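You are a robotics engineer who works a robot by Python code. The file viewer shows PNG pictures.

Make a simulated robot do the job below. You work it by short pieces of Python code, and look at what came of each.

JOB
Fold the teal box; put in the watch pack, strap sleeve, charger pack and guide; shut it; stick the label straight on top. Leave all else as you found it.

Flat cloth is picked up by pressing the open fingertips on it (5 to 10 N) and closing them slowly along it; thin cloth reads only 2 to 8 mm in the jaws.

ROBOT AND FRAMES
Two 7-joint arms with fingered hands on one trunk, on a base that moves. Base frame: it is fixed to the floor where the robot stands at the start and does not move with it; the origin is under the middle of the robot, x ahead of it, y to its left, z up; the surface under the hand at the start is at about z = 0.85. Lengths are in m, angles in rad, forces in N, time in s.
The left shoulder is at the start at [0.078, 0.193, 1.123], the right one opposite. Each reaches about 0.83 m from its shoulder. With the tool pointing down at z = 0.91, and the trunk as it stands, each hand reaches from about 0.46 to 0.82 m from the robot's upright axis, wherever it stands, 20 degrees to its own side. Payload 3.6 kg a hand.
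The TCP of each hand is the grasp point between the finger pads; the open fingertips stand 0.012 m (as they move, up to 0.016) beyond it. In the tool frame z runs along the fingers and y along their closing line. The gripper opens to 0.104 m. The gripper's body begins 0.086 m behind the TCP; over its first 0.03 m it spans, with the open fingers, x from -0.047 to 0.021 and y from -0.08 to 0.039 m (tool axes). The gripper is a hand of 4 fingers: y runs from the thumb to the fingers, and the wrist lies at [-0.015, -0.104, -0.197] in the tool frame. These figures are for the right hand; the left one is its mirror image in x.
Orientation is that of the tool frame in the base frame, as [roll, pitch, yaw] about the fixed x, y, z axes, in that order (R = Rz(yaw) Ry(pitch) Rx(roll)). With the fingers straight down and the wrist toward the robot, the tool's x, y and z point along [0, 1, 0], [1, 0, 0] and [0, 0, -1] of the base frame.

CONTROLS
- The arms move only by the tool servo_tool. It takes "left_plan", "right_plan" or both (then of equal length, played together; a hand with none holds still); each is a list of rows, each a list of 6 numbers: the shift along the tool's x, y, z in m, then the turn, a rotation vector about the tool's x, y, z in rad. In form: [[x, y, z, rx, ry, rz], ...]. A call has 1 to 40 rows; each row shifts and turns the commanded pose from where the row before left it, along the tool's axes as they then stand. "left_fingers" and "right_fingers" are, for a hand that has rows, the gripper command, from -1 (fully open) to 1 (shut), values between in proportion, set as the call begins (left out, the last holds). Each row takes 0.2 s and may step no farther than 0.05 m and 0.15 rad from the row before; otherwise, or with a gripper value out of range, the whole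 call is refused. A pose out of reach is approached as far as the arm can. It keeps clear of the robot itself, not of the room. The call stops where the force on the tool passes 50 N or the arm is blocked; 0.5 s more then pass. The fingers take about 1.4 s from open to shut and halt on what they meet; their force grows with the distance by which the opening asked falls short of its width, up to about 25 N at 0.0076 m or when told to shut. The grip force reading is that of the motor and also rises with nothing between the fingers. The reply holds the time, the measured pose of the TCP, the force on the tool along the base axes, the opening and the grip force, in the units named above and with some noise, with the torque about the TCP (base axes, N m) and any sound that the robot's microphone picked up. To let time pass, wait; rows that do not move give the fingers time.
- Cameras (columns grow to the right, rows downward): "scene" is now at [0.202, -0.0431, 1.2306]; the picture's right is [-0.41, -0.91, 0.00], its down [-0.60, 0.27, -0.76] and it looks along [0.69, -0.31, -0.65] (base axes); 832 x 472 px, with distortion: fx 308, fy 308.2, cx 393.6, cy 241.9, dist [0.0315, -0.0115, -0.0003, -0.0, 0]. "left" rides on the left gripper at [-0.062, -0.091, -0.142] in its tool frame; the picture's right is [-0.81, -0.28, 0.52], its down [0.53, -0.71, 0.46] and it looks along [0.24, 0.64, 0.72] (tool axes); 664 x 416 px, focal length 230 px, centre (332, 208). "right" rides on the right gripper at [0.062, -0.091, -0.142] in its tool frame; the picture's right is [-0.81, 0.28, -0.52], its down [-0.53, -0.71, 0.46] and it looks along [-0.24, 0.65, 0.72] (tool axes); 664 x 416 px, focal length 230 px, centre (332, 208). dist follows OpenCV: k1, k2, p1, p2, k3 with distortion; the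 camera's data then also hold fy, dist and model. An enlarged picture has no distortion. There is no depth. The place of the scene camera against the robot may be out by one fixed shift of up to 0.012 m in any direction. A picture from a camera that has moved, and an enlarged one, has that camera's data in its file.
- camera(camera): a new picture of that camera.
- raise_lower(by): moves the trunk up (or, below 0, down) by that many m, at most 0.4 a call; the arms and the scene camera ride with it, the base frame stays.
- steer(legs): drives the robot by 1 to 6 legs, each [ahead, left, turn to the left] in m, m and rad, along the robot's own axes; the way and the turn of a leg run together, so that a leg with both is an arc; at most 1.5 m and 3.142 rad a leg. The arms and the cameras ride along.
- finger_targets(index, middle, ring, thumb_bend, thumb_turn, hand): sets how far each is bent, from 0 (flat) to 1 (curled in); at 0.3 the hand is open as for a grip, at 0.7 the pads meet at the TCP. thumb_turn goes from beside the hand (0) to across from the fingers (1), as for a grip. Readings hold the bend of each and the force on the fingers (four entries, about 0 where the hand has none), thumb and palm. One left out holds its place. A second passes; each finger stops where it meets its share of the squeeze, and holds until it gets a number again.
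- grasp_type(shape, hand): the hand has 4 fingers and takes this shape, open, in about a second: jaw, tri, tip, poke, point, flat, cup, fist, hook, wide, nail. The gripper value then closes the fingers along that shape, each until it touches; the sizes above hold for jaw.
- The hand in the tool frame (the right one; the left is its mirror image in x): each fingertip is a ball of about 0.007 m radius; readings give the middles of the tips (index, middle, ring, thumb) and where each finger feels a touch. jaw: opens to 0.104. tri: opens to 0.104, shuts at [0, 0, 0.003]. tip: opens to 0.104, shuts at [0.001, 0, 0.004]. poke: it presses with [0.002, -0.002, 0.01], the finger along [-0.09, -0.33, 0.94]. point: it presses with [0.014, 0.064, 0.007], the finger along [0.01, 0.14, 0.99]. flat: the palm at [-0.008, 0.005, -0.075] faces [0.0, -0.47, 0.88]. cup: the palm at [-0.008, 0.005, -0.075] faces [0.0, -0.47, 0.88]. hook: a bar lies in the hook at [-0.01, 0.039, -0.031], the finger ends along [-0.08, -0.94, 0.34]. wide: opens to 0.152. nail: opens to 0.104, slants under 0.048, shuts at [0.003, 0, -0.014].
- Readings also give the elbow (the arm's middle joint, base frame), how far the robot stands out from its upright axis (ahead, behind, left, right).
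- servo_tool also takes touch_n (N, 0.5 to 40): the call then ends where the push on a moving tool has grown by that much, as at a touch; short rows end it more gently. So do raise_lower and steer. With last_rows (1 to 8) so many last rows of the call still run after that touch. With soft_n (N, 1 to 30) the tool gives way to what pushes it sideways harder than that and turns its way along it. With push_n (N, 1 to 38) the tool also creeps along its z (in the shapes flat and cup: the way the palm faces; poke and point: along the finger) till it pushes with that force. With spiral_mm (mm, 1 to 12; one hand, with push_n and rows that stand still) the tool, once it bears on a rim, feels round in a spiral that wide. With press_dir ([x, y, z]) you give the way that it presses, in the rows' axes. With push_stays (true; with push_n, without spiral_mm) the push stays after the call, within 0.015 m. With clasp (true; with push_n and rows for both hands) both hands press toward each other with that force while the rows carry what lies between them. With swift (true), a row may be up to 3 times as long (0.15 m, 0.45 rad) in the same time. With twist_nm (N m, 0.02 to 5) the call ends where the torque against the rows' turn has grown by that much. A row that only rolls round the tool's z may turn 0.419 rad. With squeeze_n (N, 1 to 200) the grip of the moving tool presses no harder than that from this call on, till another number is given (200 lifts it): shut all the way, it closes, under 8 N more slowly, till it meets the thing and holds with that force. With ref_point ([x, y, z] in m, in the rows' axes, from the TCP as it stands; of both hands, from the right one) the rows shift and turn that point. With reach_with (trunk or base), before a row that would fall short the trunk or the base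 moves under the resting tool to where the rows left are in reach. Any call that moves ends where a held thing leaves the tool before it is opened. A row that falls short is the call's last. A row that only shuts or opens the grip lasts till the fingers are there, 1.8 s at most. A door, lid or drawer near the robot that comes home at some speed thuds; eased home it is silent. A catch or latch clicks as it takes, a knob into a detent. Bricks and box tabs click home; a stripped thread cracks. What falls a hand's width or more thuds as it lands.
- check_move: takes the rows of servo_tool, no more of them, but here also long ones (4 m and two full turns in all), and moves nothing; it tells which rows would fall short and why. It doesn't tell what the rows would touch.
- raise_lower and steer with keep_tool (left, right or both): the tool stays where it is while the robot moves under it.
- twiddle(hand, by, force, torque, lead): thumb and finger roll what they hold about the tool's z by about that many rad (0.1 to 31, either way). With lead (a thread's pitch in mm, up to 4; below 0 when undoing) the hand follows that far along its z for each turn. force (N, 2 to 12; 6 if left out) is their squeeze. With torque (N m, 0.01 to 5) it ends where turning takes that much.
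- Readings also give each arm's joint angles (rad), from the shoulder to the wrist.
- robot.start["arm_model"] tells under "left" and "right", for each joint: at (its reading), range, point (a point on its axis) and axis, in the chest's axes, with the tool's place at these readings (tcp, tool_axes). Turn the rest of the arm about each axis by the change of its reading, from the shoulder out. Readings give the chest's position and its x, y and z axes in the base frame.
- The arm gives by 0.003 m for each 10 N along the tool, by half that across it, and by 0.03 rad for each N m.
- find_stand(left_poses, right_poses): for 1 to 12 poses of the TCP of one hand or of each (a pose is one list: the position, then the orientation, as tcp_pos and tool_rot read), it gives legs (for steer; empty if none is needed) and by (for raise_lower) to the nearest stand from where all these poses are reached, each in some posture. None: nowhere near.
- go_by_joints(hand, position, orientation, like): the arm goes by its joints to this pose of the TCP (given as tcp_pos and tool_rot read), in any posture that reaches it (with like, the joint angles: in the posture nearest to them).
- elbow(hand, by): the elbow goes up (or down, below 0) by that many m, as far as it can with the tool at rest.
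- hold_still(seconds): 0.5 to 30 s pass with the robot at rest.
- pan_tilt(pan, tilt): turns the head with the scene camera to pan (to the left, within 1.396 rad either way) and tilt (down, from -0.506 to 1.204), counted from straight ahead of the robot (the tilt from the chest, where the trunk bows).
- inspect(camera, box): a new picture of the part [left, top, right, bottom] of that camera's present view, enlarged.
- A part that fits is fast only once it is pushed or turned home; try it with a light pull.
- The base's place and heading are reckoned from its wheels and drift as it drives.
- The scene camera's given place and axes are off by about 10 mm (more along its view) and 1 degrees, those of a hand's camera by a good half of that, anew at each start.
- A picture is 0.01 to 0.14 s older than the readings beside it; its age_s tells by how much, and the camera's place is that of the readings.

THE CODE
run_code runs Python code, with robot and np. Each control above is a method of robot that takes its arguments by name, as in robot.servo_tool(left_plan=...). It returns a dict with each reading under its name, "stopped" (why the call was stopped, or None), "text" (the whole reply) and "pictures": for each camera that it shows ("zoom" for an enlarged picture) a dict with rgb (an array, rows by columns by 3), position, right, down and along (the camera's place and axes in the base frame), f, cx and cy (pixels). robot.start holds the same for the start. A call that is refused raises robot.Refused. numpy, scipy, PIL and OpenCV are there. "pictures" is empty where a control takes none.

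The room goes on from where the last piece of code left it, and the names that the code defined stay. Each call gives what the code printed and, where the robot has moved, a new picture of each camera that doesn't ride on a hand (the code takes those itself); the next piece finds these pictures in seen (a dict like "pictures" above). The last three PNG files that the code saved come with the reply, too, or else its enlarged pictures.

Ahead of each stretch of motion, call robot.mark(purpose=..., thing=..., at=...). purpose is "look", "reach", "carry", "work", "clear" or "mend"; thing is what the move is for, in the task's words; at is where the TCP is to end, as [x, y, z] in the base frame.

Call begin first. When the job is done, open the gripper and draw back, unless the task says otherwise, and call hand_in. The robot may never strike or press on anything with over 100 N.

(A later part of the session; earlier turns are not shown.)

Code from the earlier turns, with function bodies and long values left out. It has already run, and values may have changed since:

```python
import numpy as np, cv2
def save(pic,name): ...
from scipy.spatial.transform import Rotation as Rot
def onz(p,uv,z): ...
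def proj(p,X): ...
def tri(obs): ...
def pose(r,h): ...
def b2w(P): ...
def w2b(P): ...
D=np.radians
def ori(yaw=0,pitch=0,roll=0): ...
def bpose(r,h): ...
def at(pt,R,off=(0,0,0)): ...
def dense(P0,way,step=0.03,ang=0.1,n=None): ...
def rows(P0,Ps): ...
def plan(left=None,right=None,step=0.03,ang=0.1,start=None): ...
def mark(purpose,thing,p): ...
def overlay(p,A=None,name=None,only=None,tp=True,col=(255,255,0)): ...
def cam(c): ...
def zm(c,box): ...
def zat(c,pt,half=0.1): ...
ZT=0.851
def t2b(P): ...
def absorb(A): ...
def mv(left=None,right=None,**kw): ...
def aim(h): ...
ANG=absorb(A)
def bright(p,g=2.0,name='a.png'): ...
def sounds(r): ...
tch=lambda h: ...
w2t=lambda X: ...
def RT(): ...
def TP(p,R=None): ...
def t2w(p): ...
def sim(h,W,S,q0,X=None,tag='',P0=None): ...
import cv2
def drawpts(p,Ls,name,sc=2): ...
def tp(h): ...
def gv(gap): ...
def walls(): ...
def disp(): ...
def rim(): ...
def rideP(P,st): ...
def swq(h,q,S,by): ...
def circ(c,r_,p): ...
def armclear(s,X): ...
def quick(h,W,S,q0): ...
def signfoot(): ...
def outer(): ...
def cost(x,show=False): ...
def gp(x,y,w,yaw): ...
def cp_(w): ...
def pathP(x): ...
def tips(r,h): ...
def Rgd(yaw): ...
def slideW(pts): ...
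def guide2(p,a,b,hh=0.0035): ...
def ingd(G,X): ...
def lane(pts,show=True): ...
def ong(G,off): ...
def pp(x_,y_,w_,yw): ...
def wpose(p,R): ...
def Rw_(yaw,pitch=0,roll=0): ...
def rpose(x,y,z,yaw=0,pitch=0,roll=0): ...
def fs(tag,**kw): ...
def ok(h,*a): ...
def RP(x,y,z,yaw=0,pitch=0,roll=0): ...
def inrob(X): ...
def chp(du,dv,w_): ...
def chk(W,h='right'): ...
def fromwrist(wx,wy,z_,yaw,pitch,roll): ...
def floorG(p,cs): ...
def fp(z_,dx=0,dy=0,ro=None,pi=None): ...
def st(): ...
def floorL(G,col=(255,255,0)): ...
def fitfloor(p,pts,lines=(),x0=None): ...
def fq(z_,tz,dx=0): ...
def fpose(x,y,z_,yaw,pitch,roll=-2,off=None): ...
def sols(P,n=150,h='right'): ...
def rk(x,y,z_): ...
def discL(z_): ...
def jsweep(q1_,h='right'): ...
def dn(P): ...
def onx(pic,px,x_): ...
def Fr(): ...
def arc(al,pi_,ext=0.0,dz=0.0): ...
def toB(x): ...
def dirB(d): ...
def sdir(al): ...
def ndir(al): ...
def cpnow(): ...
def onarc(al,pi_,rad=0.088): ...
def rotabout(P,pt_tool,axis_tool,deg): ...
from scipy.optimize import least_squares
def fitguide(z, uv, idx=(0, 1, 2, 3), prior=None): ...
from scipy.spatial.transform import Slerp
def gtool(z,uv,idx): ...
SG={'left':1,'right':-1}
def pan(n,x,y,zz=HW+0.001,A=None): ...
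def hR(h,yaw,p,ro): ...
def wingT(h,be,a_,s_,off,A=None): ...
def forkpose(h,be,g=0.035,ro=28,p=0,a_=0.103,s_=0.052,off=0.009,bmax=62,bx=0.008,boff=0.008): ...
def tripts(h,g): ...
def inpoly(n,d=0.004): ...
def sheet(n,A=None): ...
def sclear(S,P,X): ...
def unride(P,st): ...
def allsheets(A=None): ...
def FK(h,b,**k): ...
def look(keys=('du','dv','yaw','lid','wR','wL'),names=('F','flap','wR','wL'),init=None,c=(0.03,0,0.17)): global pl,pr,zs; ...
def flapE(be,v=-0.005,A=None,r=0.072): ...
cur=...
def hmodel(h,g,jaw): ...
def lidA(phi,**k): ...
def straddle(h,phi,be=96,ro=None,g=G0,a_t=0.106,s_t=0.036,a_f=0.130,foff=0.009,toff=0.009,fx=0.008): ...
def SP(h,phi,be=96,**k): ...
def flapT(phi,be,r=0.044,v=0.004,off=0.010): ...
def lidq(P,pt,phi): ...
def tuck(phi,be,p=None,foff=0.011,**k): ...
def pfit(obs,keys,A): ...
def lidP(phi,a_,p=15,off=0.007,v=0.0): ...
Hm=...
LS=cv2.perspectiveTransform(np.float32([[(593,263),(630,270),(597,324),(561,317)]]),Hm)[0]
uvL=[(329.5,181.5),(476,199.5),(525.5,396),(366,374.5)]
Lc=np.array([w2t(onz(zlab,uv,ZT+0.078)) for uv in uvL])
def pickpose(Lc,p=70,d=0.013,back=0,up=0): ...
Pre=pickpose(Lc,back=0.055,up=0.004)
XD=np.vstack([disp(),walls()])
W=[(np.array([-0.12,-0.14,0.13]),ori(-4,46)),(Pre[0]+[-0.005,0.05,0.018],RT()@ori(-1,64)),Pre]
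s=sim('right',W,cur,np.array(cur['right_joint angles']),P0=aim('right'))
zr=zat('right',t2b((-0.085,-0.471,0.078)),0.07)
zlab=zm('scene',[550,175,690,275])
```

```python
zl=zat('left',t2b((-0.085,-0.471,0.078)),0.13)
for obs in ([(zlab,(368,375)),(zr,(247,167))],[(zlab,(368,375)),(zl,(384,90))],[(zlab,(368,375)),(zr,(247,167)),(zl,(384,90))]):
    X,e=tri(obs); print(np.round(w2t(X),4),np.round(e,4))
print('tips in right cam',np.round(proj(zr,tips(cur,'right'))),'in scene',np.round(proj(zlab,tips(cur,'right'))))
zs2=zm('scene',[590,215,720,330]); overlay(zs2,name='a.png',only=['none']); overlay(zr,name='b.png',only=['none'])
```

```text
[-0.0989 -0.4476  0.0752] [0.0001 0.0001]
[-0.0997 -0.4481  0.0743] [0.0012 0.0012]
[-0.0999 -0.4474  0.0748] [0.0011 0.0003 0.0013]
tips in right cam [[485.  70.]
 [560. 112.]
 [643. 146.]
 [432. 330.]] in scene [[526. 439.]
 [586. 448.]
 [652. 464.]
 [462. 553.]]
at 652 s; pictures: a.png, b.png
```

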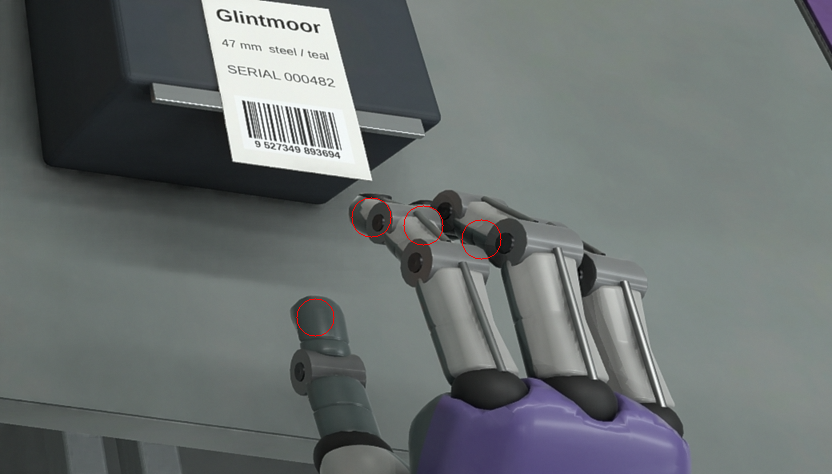

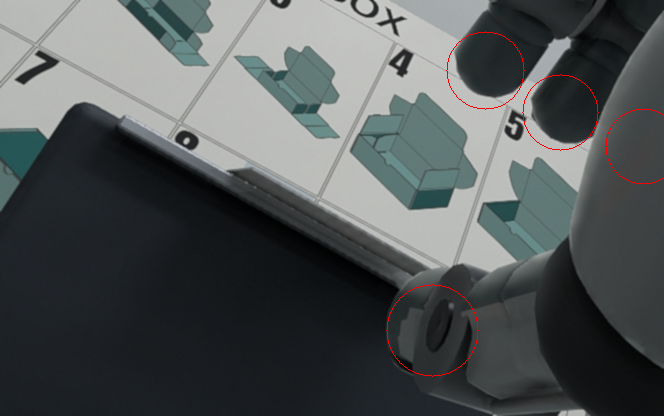

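```python
uvL=[(331.5,182),(478,200),(527.5,396.5),(368,375)]
Lc=np.array([w2t(onz(zlab,uv,ZT+0.0748)) for uv in uvL]); print(np.round(Lc,4))
print('bar',np.round([w2t(onz(zlab,uv,ZT+0.074)) for uv in((278,302),(587,344),(278,286))],4))
Pk=pickpose(Lc,p=72,d=0.012)
mark('reach','label',Pk[0])
r=mv(right=[pickpose(Lc,p=71.5,d=0.012,back=0.02,up=0.001),Pk],step=0.01,touch_n=3); print(tp('right'),tch('right'))
zr=zat('right',t2b((-0.085,-0.471,0.078)),0.06); zlab=zm('scene',[570,195,690,285]); overlay(zr,name='a.png',only=['none']); overlay(zlab,name='b.png',only=['none']); zl=zat('left',t2b((-0.085,-0.471,0.078)),0.11); save(zl,'c.png')
```

```text
[[-0.0181 -0.4515  0.0748]
 [-0.0194 -0.5014  0.0748]
 [-0.1    -0.498   0.0748]
 [-0.0986 -0.4479  0.0748]]
bar [[-0.0726 -0.424   0.074 ]
 [-0.0759 -0.5236  0.074 ]
 [-0.0658 -0.4251  0.074 ]]
right tcp(b) [-0.1734 -0.3841  0.074 ] F(b) [0.3 0.6 0.1] gap 0.0348 ff [0.0, 0.1, 0.0, 0.0, 0.0, 0.0] elbow(b) [-0.499 -0.463  0.271] q [-0.068, 1.096, -0.899, 1.766, -1.599, -1.595, 2.478]
(array([-0.0911, -0.4769,  0.074 ]), np.float64(-2.8), 'elbow', array([-0.388, -0.632,  0.271])) None
at 655 s; pictures: scene, a.png, b.png, c.png
```

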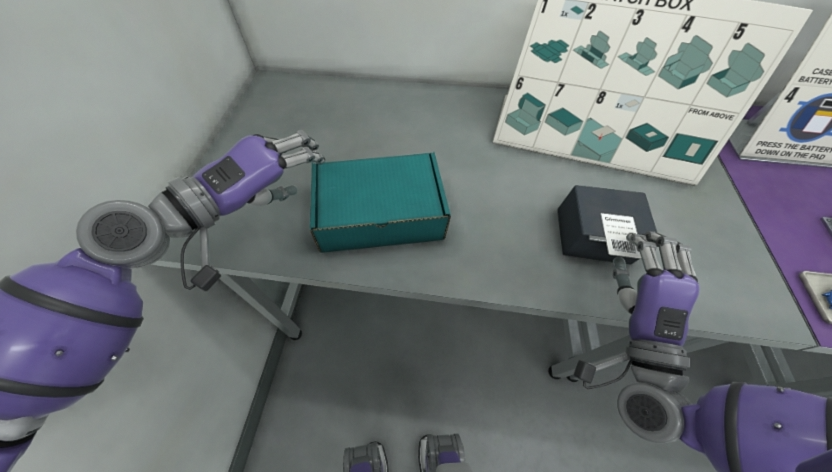

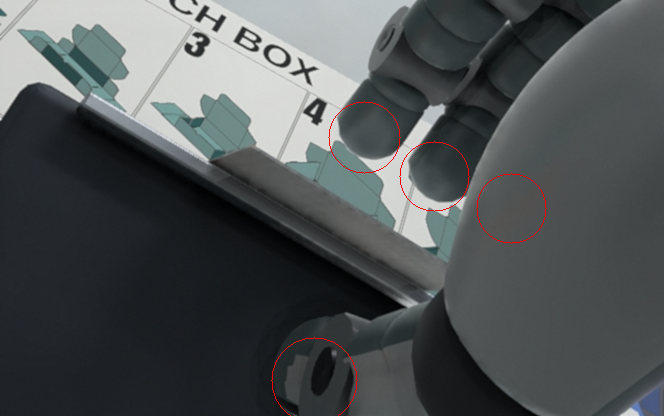

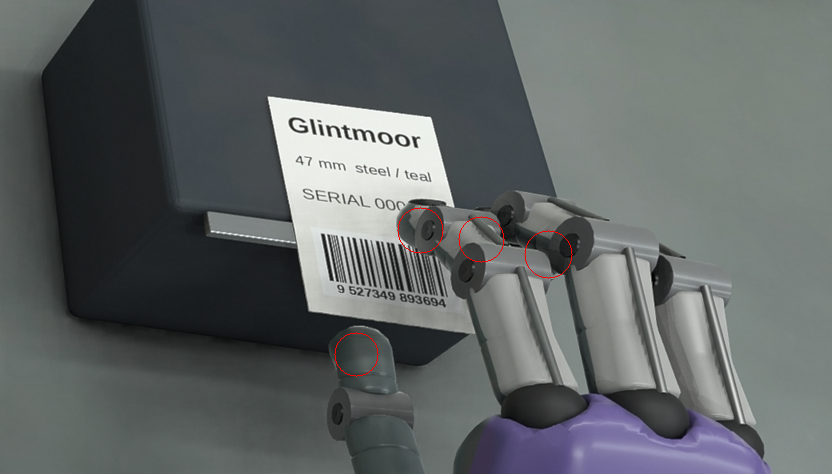

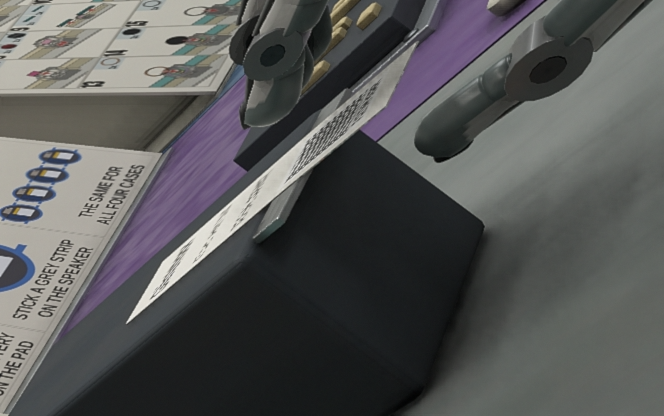

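```python
Pk=pickpose(Lc,p=74,d=0.015)
mark('reach','label',Pk[0])
r=mv(right=[Pk],step=0.003,hold=6,right_fingers=1,squeeze_n=16); print(tp('right'),tch('right'),cur['right_fingertips'],cur['right_grip_force'])
zr=zat('right',t2b((-0.085,-0.471,0.078)),0.06); zlab=zm('scene',[570,195,690,285]); bright(zr,1.5,'a.png'); save(zlab,'b.png'); zl=zat('left',t2b((-0.085,-0.471,0.078)),0.11); save(zl,'c.png')
```

```text
right tcp(b) [-0.1688 -0.3849  0.0756] F(b) [0.6 1.9 4.9] gap 0.0 ff [10.5, 3.9, 0.0, 0.0, 3.2, 0.0] elbow(b) [-0.502 -0.46   0.265] q [-0.051, 1.072, -0.897, 1.721, -1.635, -1.611, 2.503]
(array([-0.0865, -0.4765,  0.0756]), np.float64(-2.7), 'elbow', array([-0.391, -0.63 ,  0.265])) [[0.005, -0.0002, 0.0055], [-0.011, 0.0001, 0.0041], None, [-0.0003, -0.001, 0.0017]] [[0.0044, 0.0048, 0.0056], [-0.0109, 0.0055, 0.0036], [-0.0269, 0.0, 0.0002], [0.0002, -0.0071, 0.0026]] 16.2
at 657 s; pictures: scene, a.png, b.png, c.png
```

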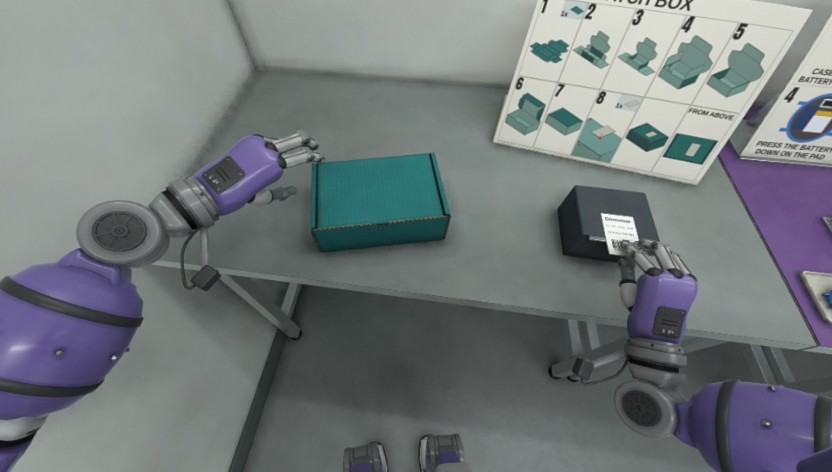

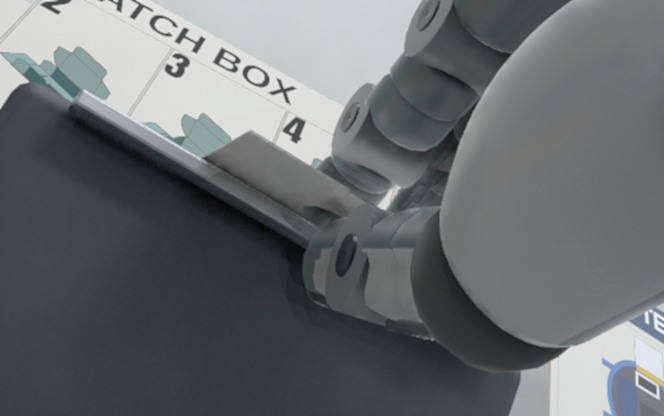

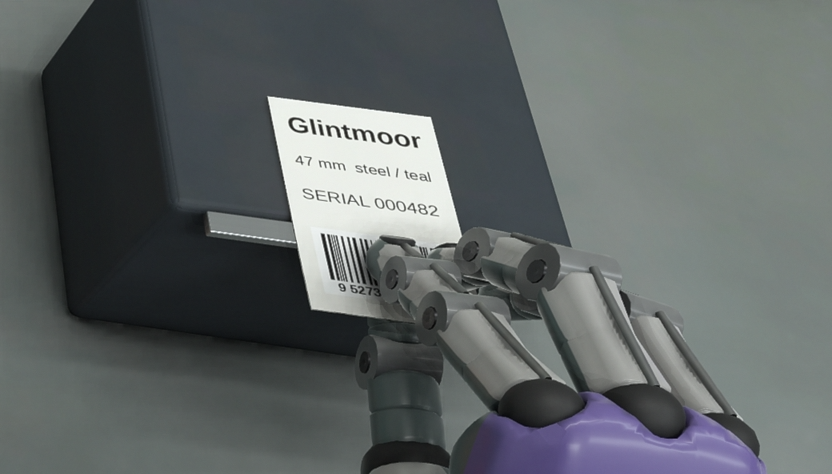

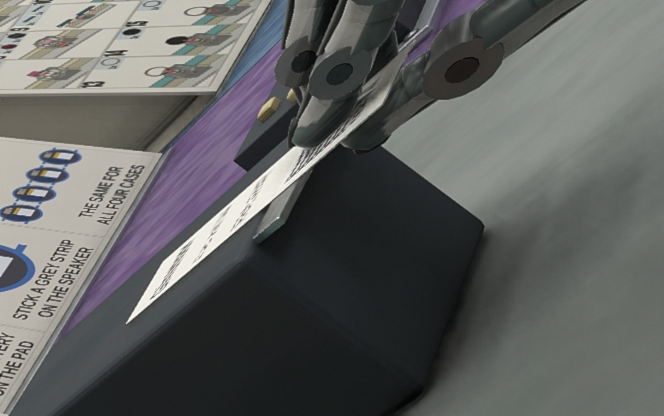

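```python
W=[pickpose(Lc,p=74,d=0.015,back=0.001,up=0.002),pickpose(Lc,p=74,d=0.015,back=0.008,up=0.004),pickpose(Lc,p=74,d=0.015,back=0.02,up=0.008)]
mark('work','label',W[-1][0])
r=mv(right=W,step=0.003,touch_n=12); print(tp('right'),tch('right'),cur['right_fingertips'],cur['right_grip_force']); sounds(cur)
zr=zat('right',t2b((-0.085,-0.471,0.078)),0.08); zlab=zm('scene',[570,195,690,285]); bright(zr,1.5,'a.png'); save(zlab,'b.png'); zl=zat('left',t2b((-0.085,-0.471,0.078)),0.11); save(zl,'c.png')
```

```text
right tcp(b) [-0.19   -0.3807  0.0841] F(b) [-0.5  0.3 -0.2] gap 0.0 ff [9.1, 1.2, 0.0, 0.0, 11.2, 0.1] elbow(b) [-0.506 -0.466  0.273] q [-0.105, 1.101, -0.904, 1.785, -1.649, -1.66, 2.466]
(array([-0.1081, -0.4777,  0.0841]), np.float64(-1.3), 'elbow', array([-0.394, -0.637,  0.273])) [[0.0039, -0.0009, 0.0032], [-0.0059, -0.0014, 0.0016], None, [0.0012, 0.0002, 0.0031]] [[0.0055, 0.0029, 0.0032], [-0.0114, 0.0015, 0.003], [-0.0267, -0.0012, 0.0], [-0.0009, -0.0055, 0.0007]] 16.0
[]
at 659 s; pictures: scene, a.png, b.png, c.png
```

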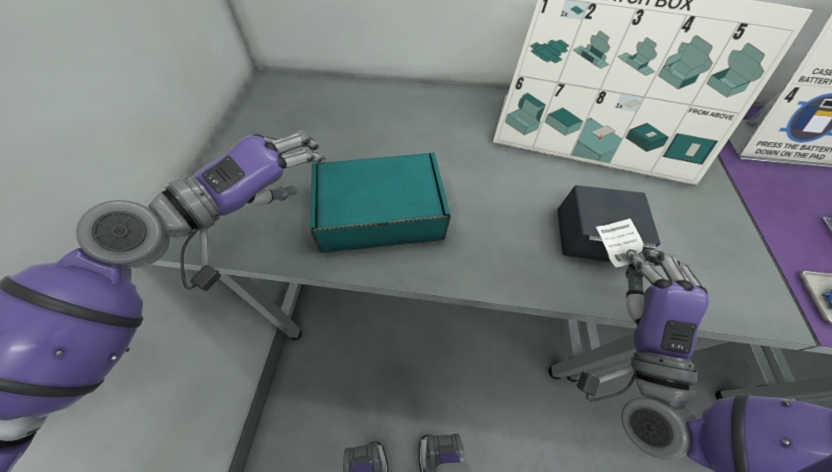

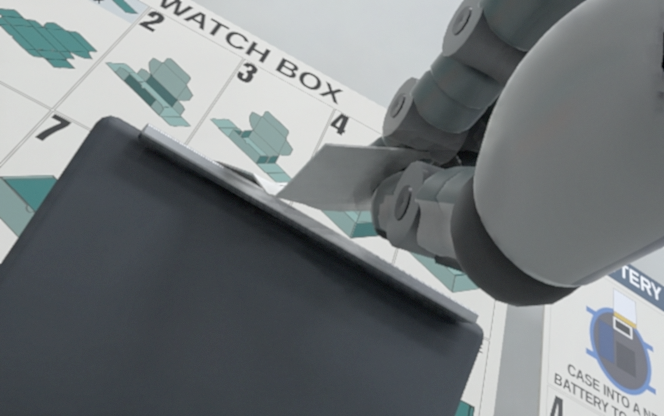

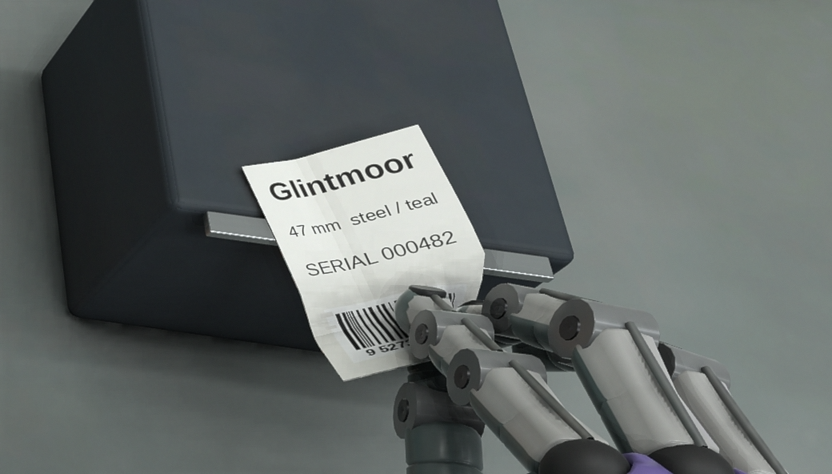

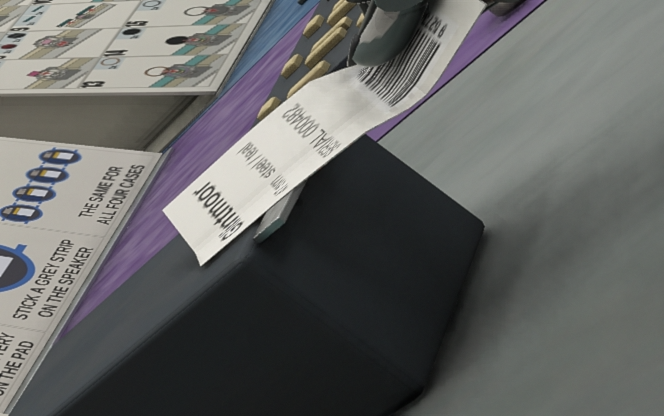

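```python
a=aim('right'); W=[(a[0]+t2b((-0.004,0.002,0.018))-t2b((0,0,0)),a[1]),(a[0]+t2b((-0.008,0.05,0.06))-t2b((0,0,0)),RT()@ori(0,70))]
mark('carry','label',W[-1][0])
r=mv(right=W,step=0.012,ang=0.06); print(tp('right'),tch('right'),cur['right_fingertips'],cur['right_grip_force']); sounds(cur)
p,R=bpose(cur,'right'); c=p+R@[0,0,0.03]
zr=zat('right',c,0.08); zlab=zat('scene',c,0.08); zl=zat('left',c,0.09); bright(zr,1.5,'a.png'); save(zlab,'b.png'); save(zl,'c.png')
```

```text
right tcp(b) [-0.1851 -0.3285  0.1441] F(b) [0.  0.2 0.6] gap 0.0 ff [14.9, 4.5, 0.0, 0.1, 19.0, 0.1] elbow(b) [-0.498 -0.481  0.305] q [-0.145, 1.218, -0.885, 2.145, -1.587, -1.613, 2.229]
(array([-0.116 , -0.4258,  0.1441]), np.float64(-1.0), 'elbow', array([-0.382, -0.65 ,  0.305])) [[0.0016, -0.0035, 0.0026], [-0.0071, -0.0005, 0.0033], None, [-0.0005, -0.0019, 0.0021]] [[0.0053, -0.001, 0.002], [-0.0113, 0.0027, 0.0037], [-0.0267, -0.0012, 0.0], [-0.0033, -0.0041, 0.001]] 16.3
[]
at 661 s; pictures: scene, a.png, b.png, c.png
```

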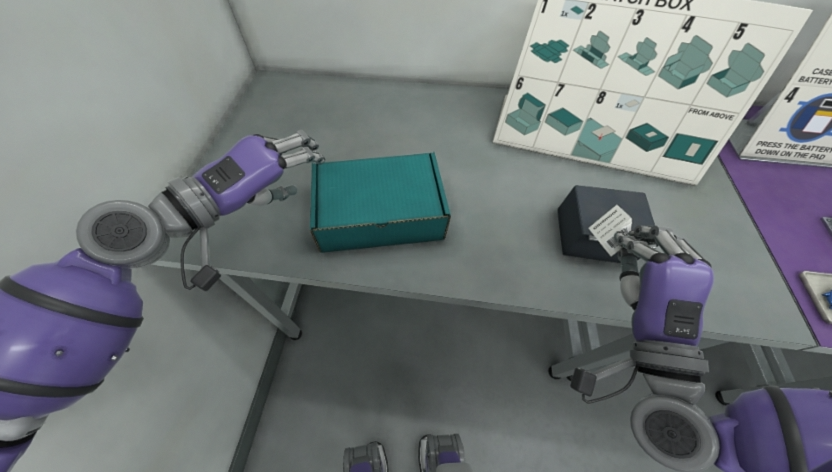

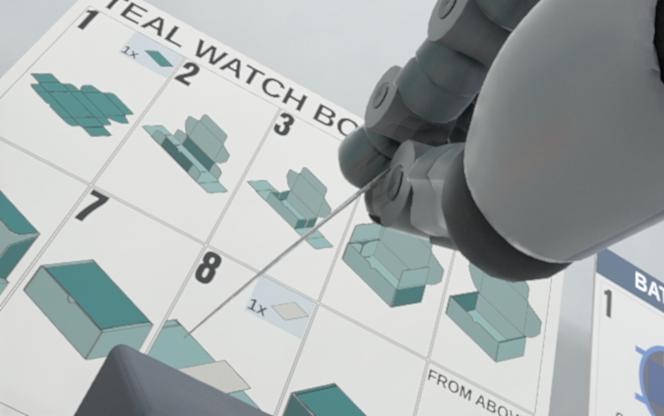

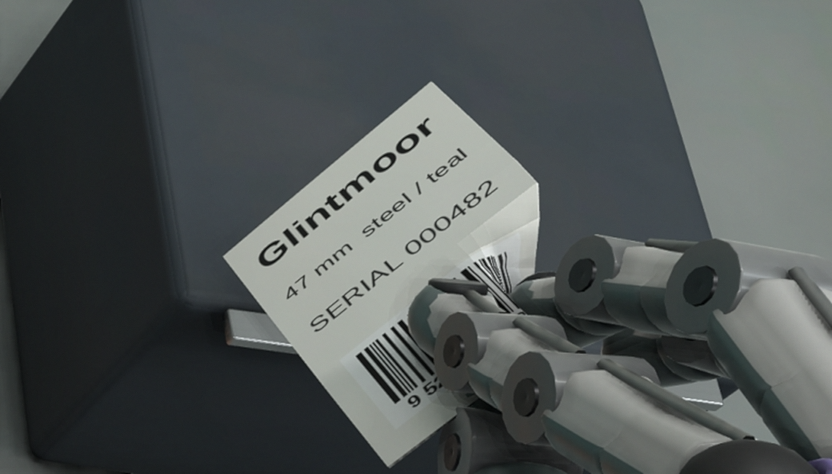

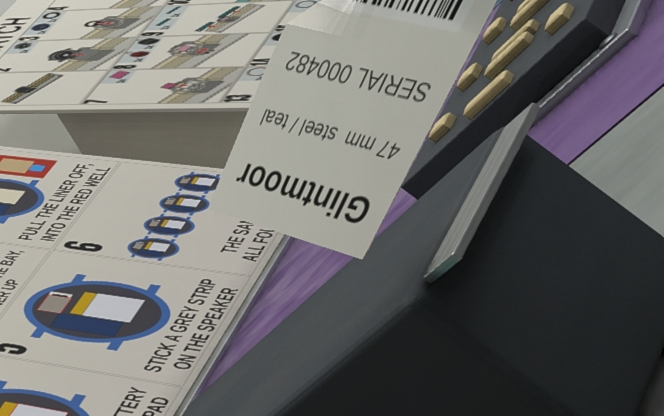

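```python
def fitlabel(obs,x0=None,h='right'):
    "label frame: x to the far end, y left, z up (print side); origin at its middle"
    p,R=pose(cur,h)
    Rl0=np.array([[0,1,0],[0,0,1],[1,0,0.]])  # columns: label axes in the tool
    def M(x): return Rot.from_rotvec(x[3:]).as_matrix()@Rl0
    def res(x):
        return np.concatenate([proj(pc,p+R@(x[:3]+M(x)@[q[0],q[1],0]))[0]-uv for pc,q,uv in obs])
    s=least_squares(res,np.array([0,0,0.03,0,0,-0.9]) if x0 is None else x0); print(np.round(s.x[:3],4),np.round(M(s.x).T,3).tolist(),np.round(s.fun,0)); return s.x[:3],M(s.x),s.x
FL,FR_,NL,NR=(0.04,0.025),(0.04,-0.025),(-0.04,0.025),(-0.04,-0.025)
lc,lR,lx=fitlabel([(zlab,FL,(223,257)),(zlab,FR_,(431,82)),(zlab,NL,(389,468)),(zl,FL,(362,259)),(zl,FR_,(215,207))])
p,R=pose(cur,'right'); Q=np.array([p+R@(lc+lR@[q[0],q[1],0]) for q in(FL,FR_,NR,NL,FL)]); 
print('corners tool',np.round((Q-p)@R,4)); print('tips in label frame',np.round((np.array(cur['right_fingertips'])-lc)@lR,4))
drawpts(zr,[(Q,(255,0,0))],'a.png',1); drawpts(zlab,[(Q,(255,0,0))],'b.png',1); drawpts(zl,[(Q,(255,0,0))],'c.png',1)
```

```text
[ 0.0001 -0.0046  0.0278] [[-0.013, -0.131, 0.991], [0.489, -0.866, -0.108], [0.872, 0.483, 0.076]] [-1.  3.  2.  5. -0.  0. -1. -0. -7.  2.]
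corners tool [[ 0.0118 -0.0315  0.0647]
 [-0.0126  0.0117  0.0701]
 [-0.0116  0.0222 -0.0092]
 [ 0.0129 -0.021  -0.0146]
 [ 0.0118 -0.0315  0.0647]]
tips in label frame [[-0.0261  0.0022  0.0043]
 [-0.0247 -0.0093 -0.0082]
 [-0.0276 -0.0131 -0.0238]
 [-0.0265  0.0007 -0.0047]]
at 661 s; pictures: a.png, b.png, c.png
```

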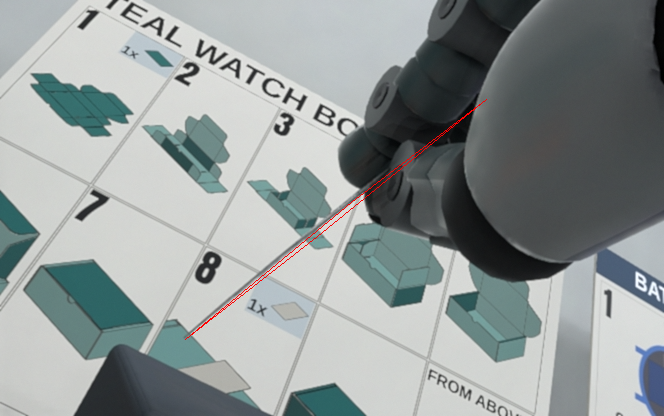

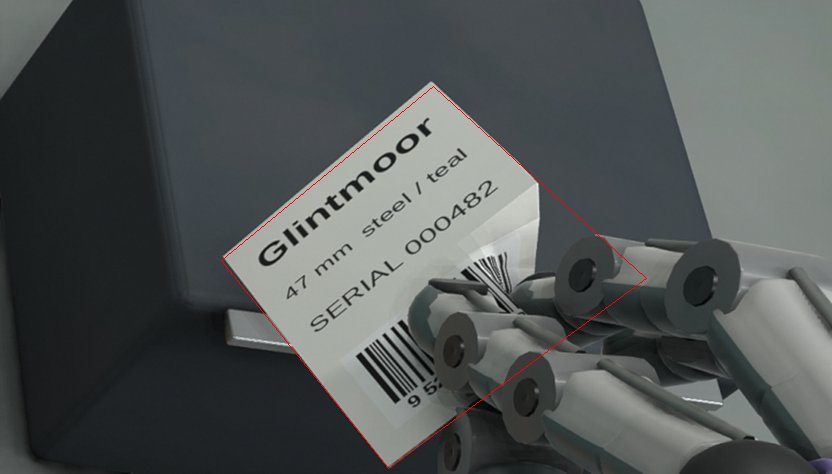

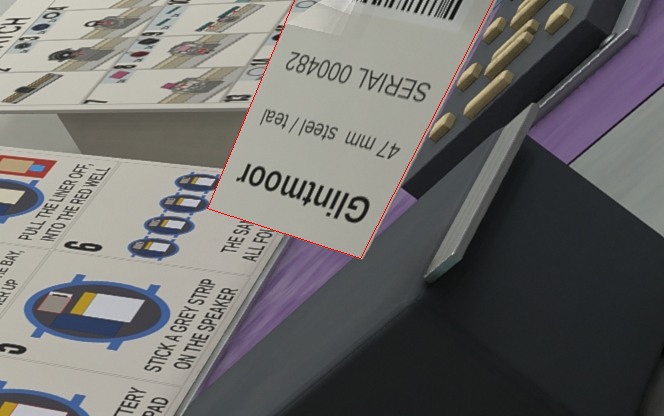

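```python
ANG.update(lid=lidA(-1)['lid'],flap=90,wL=89,wR=89)
zs=zm('scene',[295,140,465,260]); zl=zm('left',[320,90,640,410])
A=dict(ANG);A.update(du=0,dv=0,yaw=0)
def outl():
    return [(b2w(np.array([[.0765,.118,.08],[.0765,-.118,.08],[-.0765,-.118,.08],[-.0765,.118,.08],[.0765,.118,.08]])),(255,255,0)),(b2w(np.array([[-.0765,.118,.08],[-.0765,.118,0],[-.0765,-.118,0],[-.0765,-.118,.08]])),(255,255,0))]
drawpts(zs,outl(),'a.png',1); bright(zs,1.4,'b.png'); drawpts(zl,outl(),'c.png',1)
```

```text
at 661 s; pictures: a.png, b.png, c.png
```

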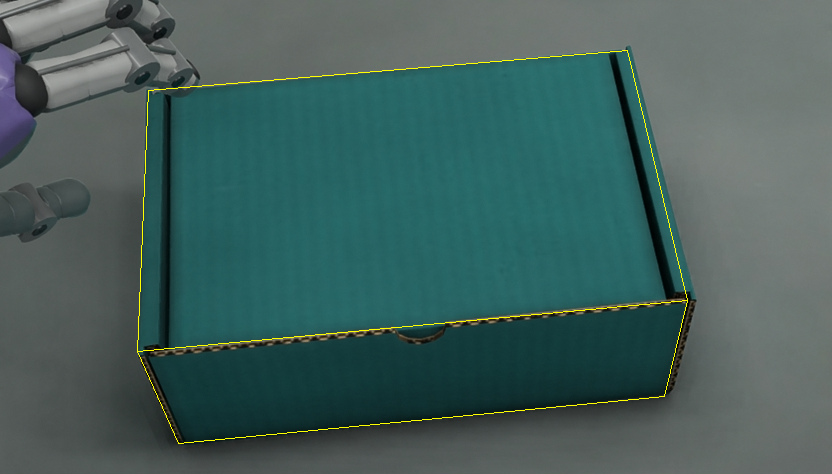

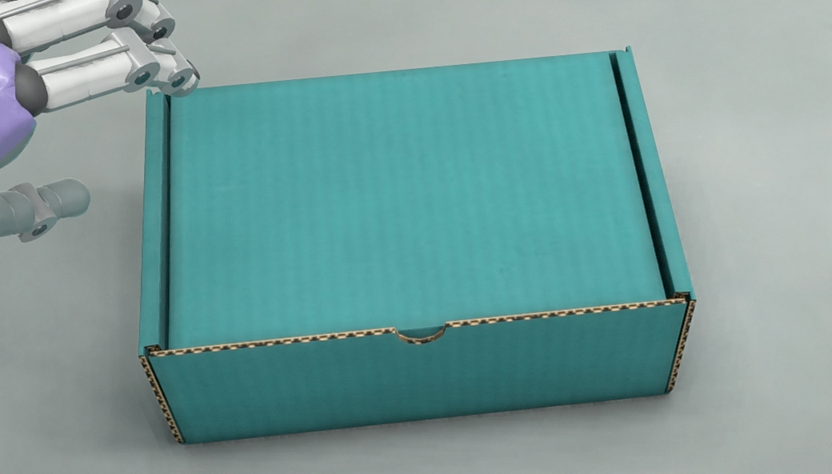

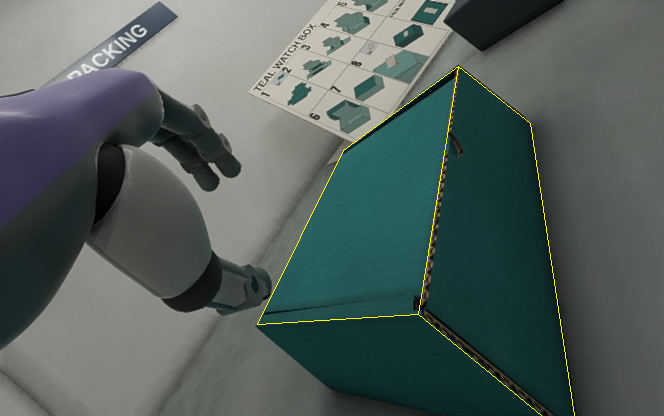

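```python
A=dict(ANG);A.update(du=0,dv=0,yaw=0)
def cfit(obs):
    def res(v):
        Rz=Rot.from_euler('z',D(v[2])).as_matrix(); return np.concatenate([proj(p,b2w(Rz@np.array(X)+[v[0]/1000,v[1]/1000,0]))[0]-uv for p,X,uv in obs])
    s=least_squares(res,[0,0,0]); print(np.round(s.x,2),np.round(s.fun)); return dict(du=s.x[0],dv=s.x[1],yaw=s.x[2])
A.update(cfit([(zs,(.0765,.119,.08),(146,90)),(zs,(.0765,-.119,.08),(631,49)),(zs,(-.0775,-.119,.08),(696,299)),(zs,(-.0775,.119,.08),(139,356)),(zs,(-.0775,.119,0),(180,443)),(zs,(-.0775,-.119,0),(672,393))]))
A=absorb(A); ANG.update(A)
def labP(gam,far=(0.04,-0.021,0.080),yaw=0):
    Rl=Rot.from_euler('z',D(yaw)).as_matrix()@Rot.from_euler('y',D(gam)).as_matrix(); return at(far,Rl@lR.T,lc+lR@[0.04,0,0])
LIDX=np.array([[u_,v_,0.08] for u_ in np.linspace(-.0765,.0765,32) for v_ in np.linspace(-.118,.118,48)])
PH=labP(31,(0.037,-0.021,0.092)); S9=hmodel('right',0.005,True)
print(np.round(PH[0],3),sclear(S9,labP(31),LIDX),sclear(hmodel('right',0.027,True),labP(31),LIDX))
a=aim('right'); sl=Slerp([0,1],Rot.from_matrix(np.stack([a[1],PH[1]])))
WRl=[(np.array([-0.10,-0.17,0.16]),sl([0.55]).as_matrix()[0]),(PH[0]+[-0.015,-0.02,0.015],sl([0.95]).as_matrix()[0]),PH]
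s=sim('right',WRl,cur,np.array(cur['right_joint angles']),P0=a); print(armclear(s,np.vstack([LIDX,disp()])).min())
gL=0.016; RLp=hR('left',-88,0,5)
PLp=at((0.029,-0.021,0.081),RLp,(0,0,0.012)); PLh=(PLp[0]+[0.022,0.03,0.05],RLp)
s=sim('left',[PLh,PLp],cur,np.array(cur['left_joint angles']),P0=aim('left'))
def hh(PL,SL,PR,SR): return round((np.linalg.norm((PR[0]+SR[:,:3]@PR[1].T)[:,None]-(PL[0]+SL[:,:3]@PL[1].T)[None],axis=2)-SR[:,3:4]-SL[:,3]).min(),3)
print(hh(PLp,hmodel('left',gL,False),labP(31),hmodel('right',0.027,True)),hh(PLh,hmodel('left',gL,False),PH,S9))
P0,Ps=plan([PLh],WRl,0.04,0.12); print(robot.check_move(**{h+'_plan':rows(P0[h],Ps[h]) for h in SG})['text'][:200])
print([sclear(hmodel('left',0.03,False),P,LIDX)[0] for P in Ps['left']])
```

```text
[ 0.7  -1.29  0.53] [ 2.  1. -1. -1. -2. -1.  1. -2.  1.  2. -2.  1.]
[-0.021 -0.022  0.127] (np.float64(0.0062), 16) (np.float64(0.0113), 24)
 err 0.0 elbow tv [-0.639 -0.303] minw 0.124 wrist tv max -0.038 q4 [1.58 2.21] q6 [-1.59 -1.5 ] clear [0.332 0.167 0.089] 
   qend [ 0.43 -0.07 -0.91  1.58 -1.4  -1.58  2.25] elbow [-0.361 -0.303  0.132]
0.11588390399605215
 err 0.0001 elbow tv [0.133 0.232] minw 0.21 wrist tv max 0.162 q4 [1.21 1.95] q6 [-1.32 -0.51] clear [0.28  0.208 0.111] 
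   qend [ 1.19  0.28 -0.94  1.24  1.29 -1.22 -0.89] elbow [-0.282  0.133  0.268]
0.017 0.043
every row is in reach
left fingertips at the last pose, as now bent (base frame): [[0.571, -0.193, 0.989], [0.589, -0.192, 0.99], [0.597, -0.149, 1.05], [0.576, -0.122, 0.99]]
right fingertips at the 
[np.float64(0.047), np.float64(0.0469), np.float64(0.0473), np.float64(0.0477), np.float64(0.0482), np.float64(0.0487), np.float64(0.0493), np.float64(0.0498), np.float64(0.0504), np.float64(0.0504)]
at 661 s; pictures: scene
```

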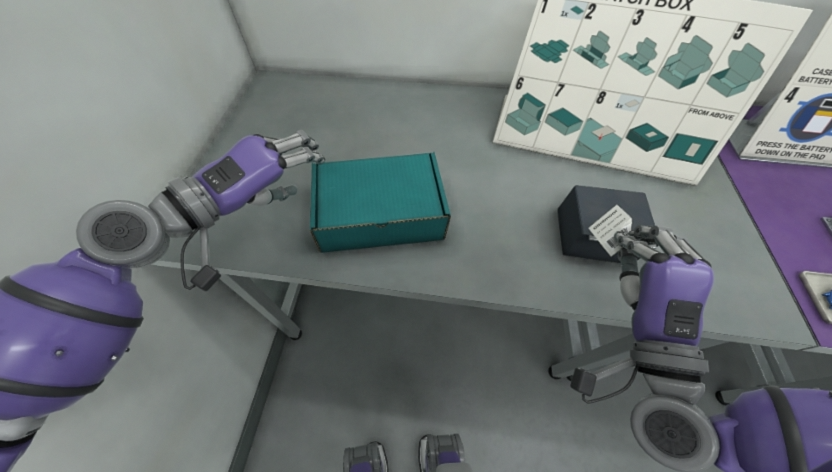

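```python
mark('carry','label',PH[0])
r=mv(left=[PLh],right=WRl,step=0.03,ang=0.1,left_fingers=gv(0.018)); print(tch('right'),cur['right_fingertips'],cur['left_fingertips'])
def labpics(c=(0.005,-0.021,0.1),hf=0.085):
    global zr,zlab,zl
    zr=zat('right',c,hf); zlab=zat('scene',c,hf); zl=zat('left',c,hf)
    p,R=pose(cur,'right'); Q=np.array([p+R@(lc+lR@[q[0],q[1],0]) for q in(FL,FR_,NR,NL,FL)]); TG=b2w(np.array([[q[0],q[1]-0.021,0.0795] for q in(FL,FR_,NR,NL,FL)]))
    for z_,n in((zr,'a.png'),(zlab,'b.png'),(zl,'c.png')): drawpts(z_,[(Q,(255,0,0)),(TG,(255,255,0))],n,1)
labpics()
```

```text
left tcp(b) [0.0497 0.0104 0.1443] F(b) [-0.5 -0.5  0.9] gap 0.0187 ff [0.1, 0.0, 0.1, 0.0, 0.1, 0.0] elbow(b) [-0.197  0.266  0.292] q [1.276, 0.314, -0.878, 1.22, 1.353, -1.328, -0.922]
right tcp(b) [-0.0236 -0.0196  0.1261] F(b) [-0.1  0.8  0.2] gap 0.0 ff [17.6, 3.7, 0.0, 0.1, 22.7, 0.0] elbow(b) [-0.383 -0.154  0.133] q [0.471, -0.047, -0.969, 1.564, -1.358, -1.644, 2.267]
[[0.003, -0.0027, 0.0032], [-0.0067, -0.0017, 0.0028], None, [-0.0004, -0.0017, 0.002]] [[0.0061, -0.0011, 0.0029], [-0.0108, 0.0004, 0.0034], [-0.0267, -0.0012, 0.0], [-0.0023, -0.0041, 0.0017]] [[-0.0083, 0.0165, 0.004], [0.0086, 0.0159, 0.0041], [0.0246, -0.0079, -0.0558], [0.0, -0.0171, 0.0029]]
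at 664 s; pictures: scene, a.png, b.png, c.png
```

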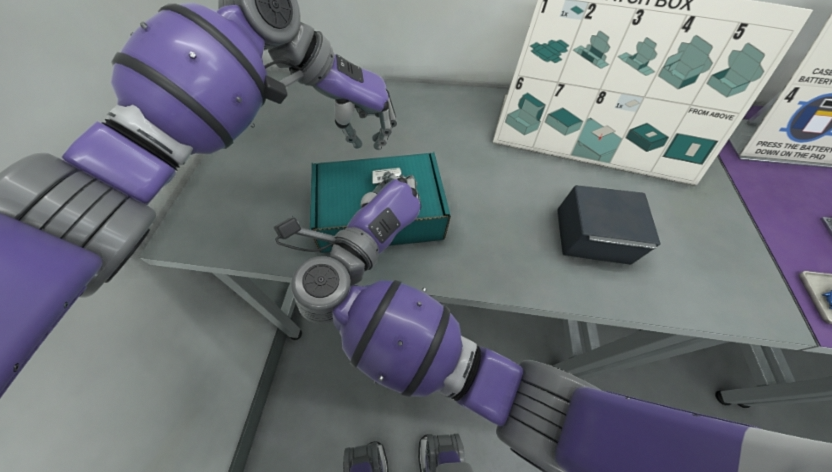

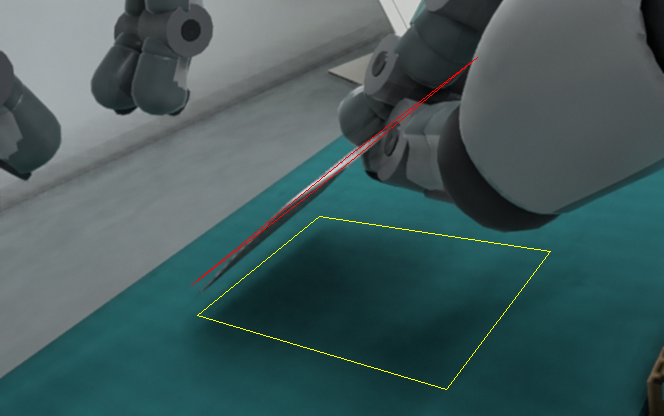

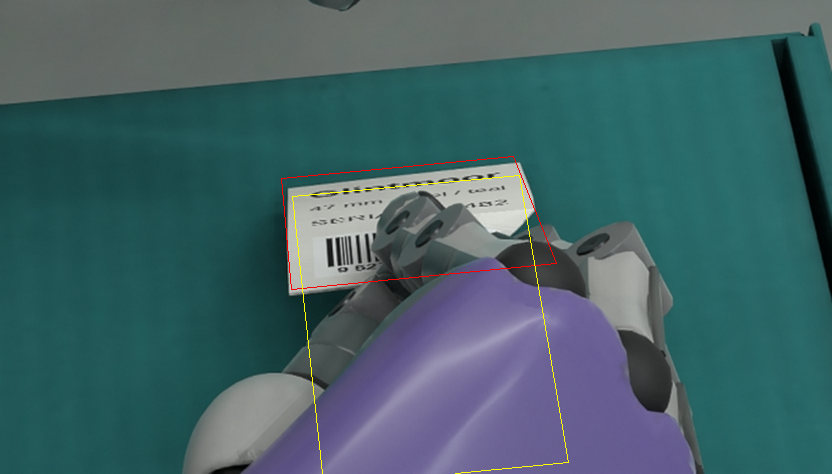

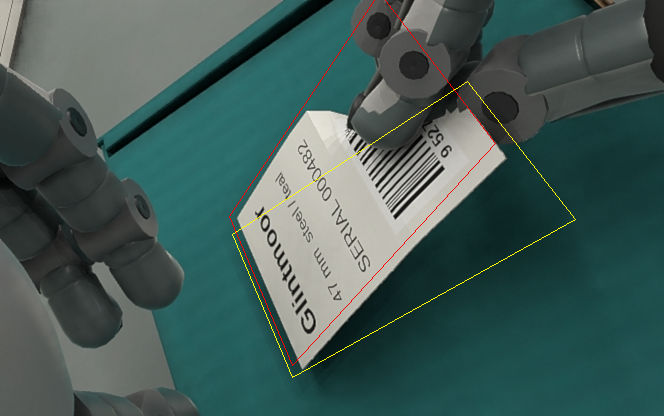

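```python
lc,lR,lx=fitlabel([(zlab,FL,(288,187)),(zlab,FR_,(520,162)),(zlab,NL,(289,295)),(zl,FL,(302,369)),(zl,FR_,(237,221)),(zl,NL,(506,158)),(zr,FL,(203,291))],lx)
p,R=bpose(cur,'right'); print(np.round([p+R@(lc+lR@[q[0],q[1],0]) for q in(FL,FR_,NR,NL)],4))
for o in([(zlab,(288,187)),(zl,(302,369)),(zr,(203,291))],[(zlab,(520,162)),(zl,(237,221))],[(zlab,(289,295)),(zl,(506,158))]):
    X,e=tri(o); print(np.round(w2b(X),4),np.round(e,4))
print('aim-meas',aim('right')[0]-p)
```

```text
[-0.0016 -0.0059  0.0286] [[-0.034, -0.113, 0.993], [0.472, -0.878, -0.084], [0.881, 0.466, 0.083]] [-1.  2. -2.  2. -3.  4. -4. -4. -3. -6. -4. -3. -5.  4.]
[[ 0.0347  0.0052  0.0874]
 [ 0.034  -0.0448  0.0892]
 [-0.0341 -0.0423  0.1311]
 [-0.0335  0.0077  0.1292]]
[0.034  0.0052 0.088 ] [0.0007 0.0015 0.0012]
[ 0.0352 -0.0448  0.0873] [0.0011 0.0011]
[-0.0334  0.0078  0.1293] [0.0009 0.0009]
aim-meas [ 0.0012 -0.0023 -0.0004]
at 664 s; pictures: scene
```

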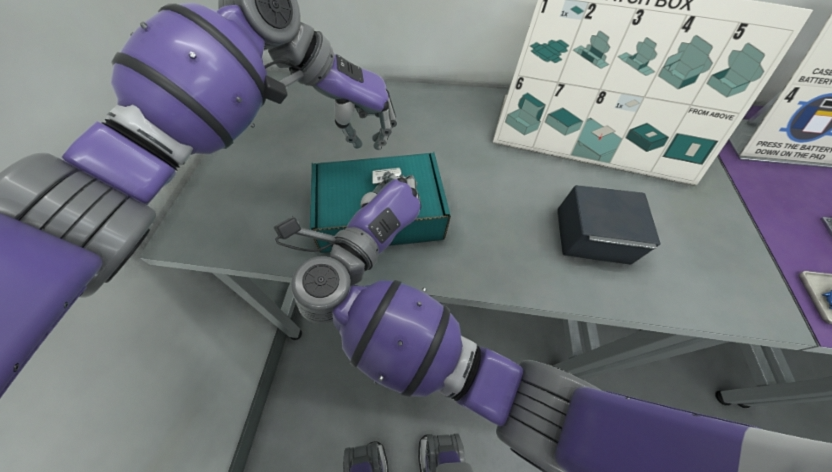

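```python
P=labP(31,(0.041,-0.021,0.078),yaw=-0.4); off=aim('right')[0]-bpose(cur,'right')[0]; P=(P[0]+off*[1,0.5,0],P[1])
mark('carry','label',P[0])
r=mv(right=[P],step=0.003,touch_n=3); print(tch('right'),cur['right_fingertips']); sounds(cur)
labpics(c=(0.005,-0.021,0.095),hf=0.07)
```

```text
right tcp(b) [-0.0163 -0.0243  0.1145] F(b) [-0.6 -0.4 -0.9] gap 0.0 ff [14.9, 2.6, 0.0, 0.0, 21.4, 0.1] elbow(b) [-0.374 -0.161  0.135] q [0.508, -0.016, -0.995, 1.543, -1.288, -1.655, 2.335]
[[0.0063, -0.0048, 0.0031], [-0.0071, -0.0038, 0.0023], None, [0.0027, -0.002, 0.0017]] [[0.0098, -0.0021, 0.0025], [-0.0106, -0.0011, 0.002], [-0.0267, -0.0012, 0.0], [0.0004, -0.0045, 0.0017]]
[]
at 666 s; pictures: scene, a.png, b.png, c.png
```

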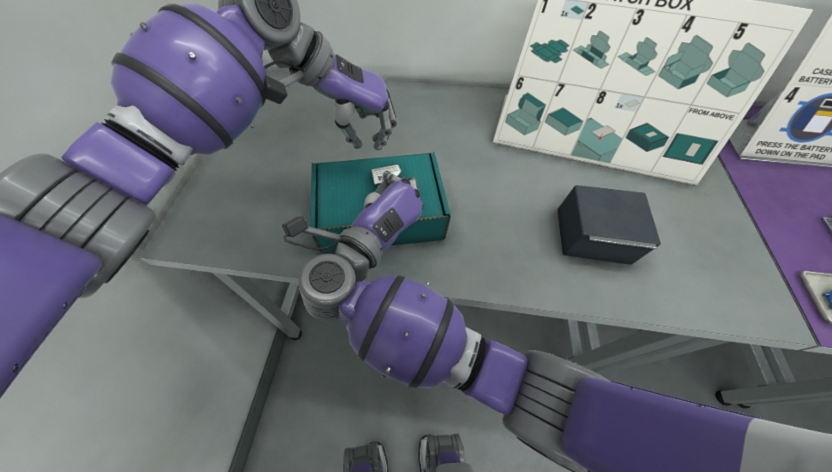

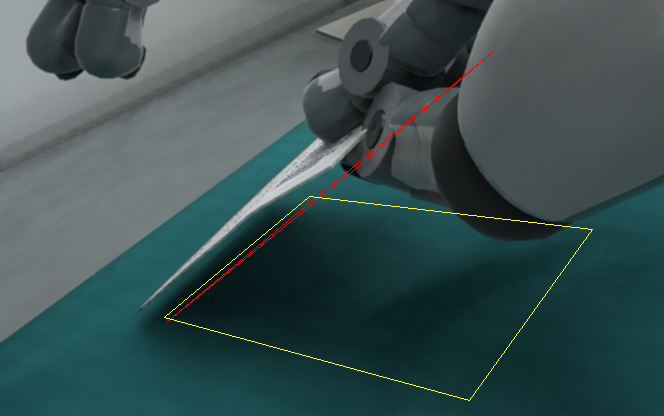

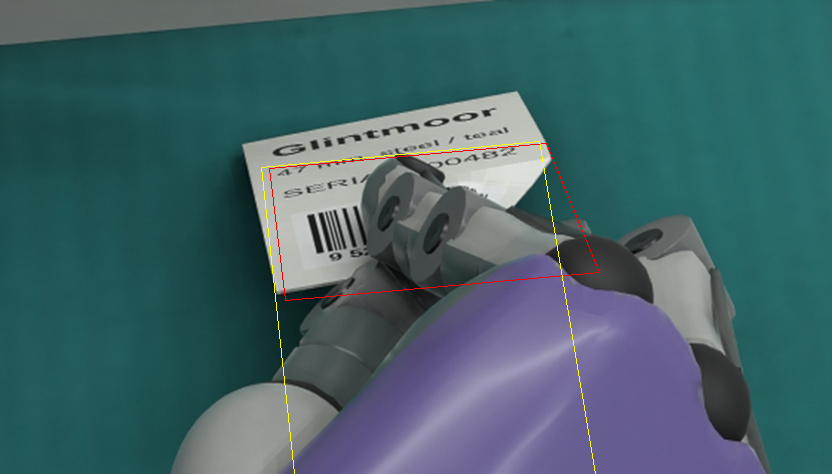

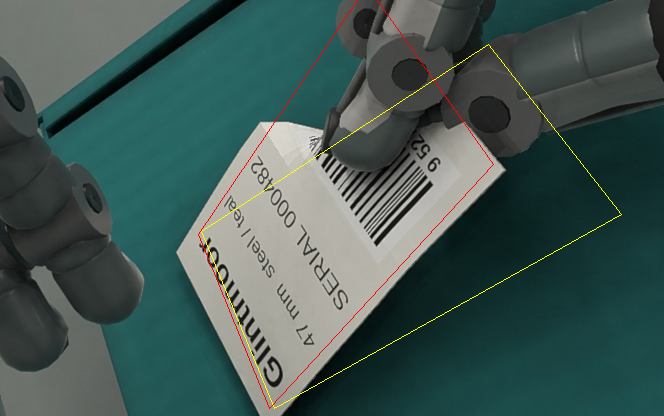

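```python
zl2=zat('left',(0.015,-0.015,0.09),0.09); save(zl2,'c.png')
def corners(obs):
    out=[]
    for o in obs:
        X,e=tri(o); out.append(w2b(X)); print(np.round(out[-1],4),np.round(e,4))
    return np.array(out)
C=corners([[(zlab,(242,143)),(zr,(140,309))],[(zlab,(516,91)),(zl,(177,254))],[(zlab,(275,292)),(zl,(505,170))],[(zlab,(551,155)),(zl,(262,122))]])
lc,lR,lx=fitlabel([(zlab,FL,(242,143)),(zlab,FR_,(516,91)),(zlab,NL,(275,292)),(zl,FR_,(177,254)),(zl,NL,(505,170)),(zr,FL,(140,309))],lx)
p,R=bpose(cur,'right'); print(np.round([p+R@(lc+lR@[q[0],q[1],0]) for q in(FL,FR_,NR,NL)],4))
```

```text
[0.0427 0.007  0.0834] [0.0001 0.0001]
[ 0.0473 -0.0422  0.084 ] [0.001 0.001]
[-0.027   0.005   0.1207] [0.0009 0.0009]
[ 0.0085 -0.0433  0.1075] [0.0013 0.0013]
[ 0.0048 -0.0064  0.0279] [[0.029, -0.119, 0.992], [0.402, -0.908, -0.121], [0.915, 0.402, 0.021]] [-2. -1. -1.  3. -3.  4. -5. -6. -6. -3. -2.  3.]
[[ 0.0435  0.0073  0.0827]
 [ 0.0466 -0.0425  0.0852]
 [-0.0239 -0.045   0.1231]
 [-0.027   0.0049  0.1206]]
at 666 s; pictures: c.png
```

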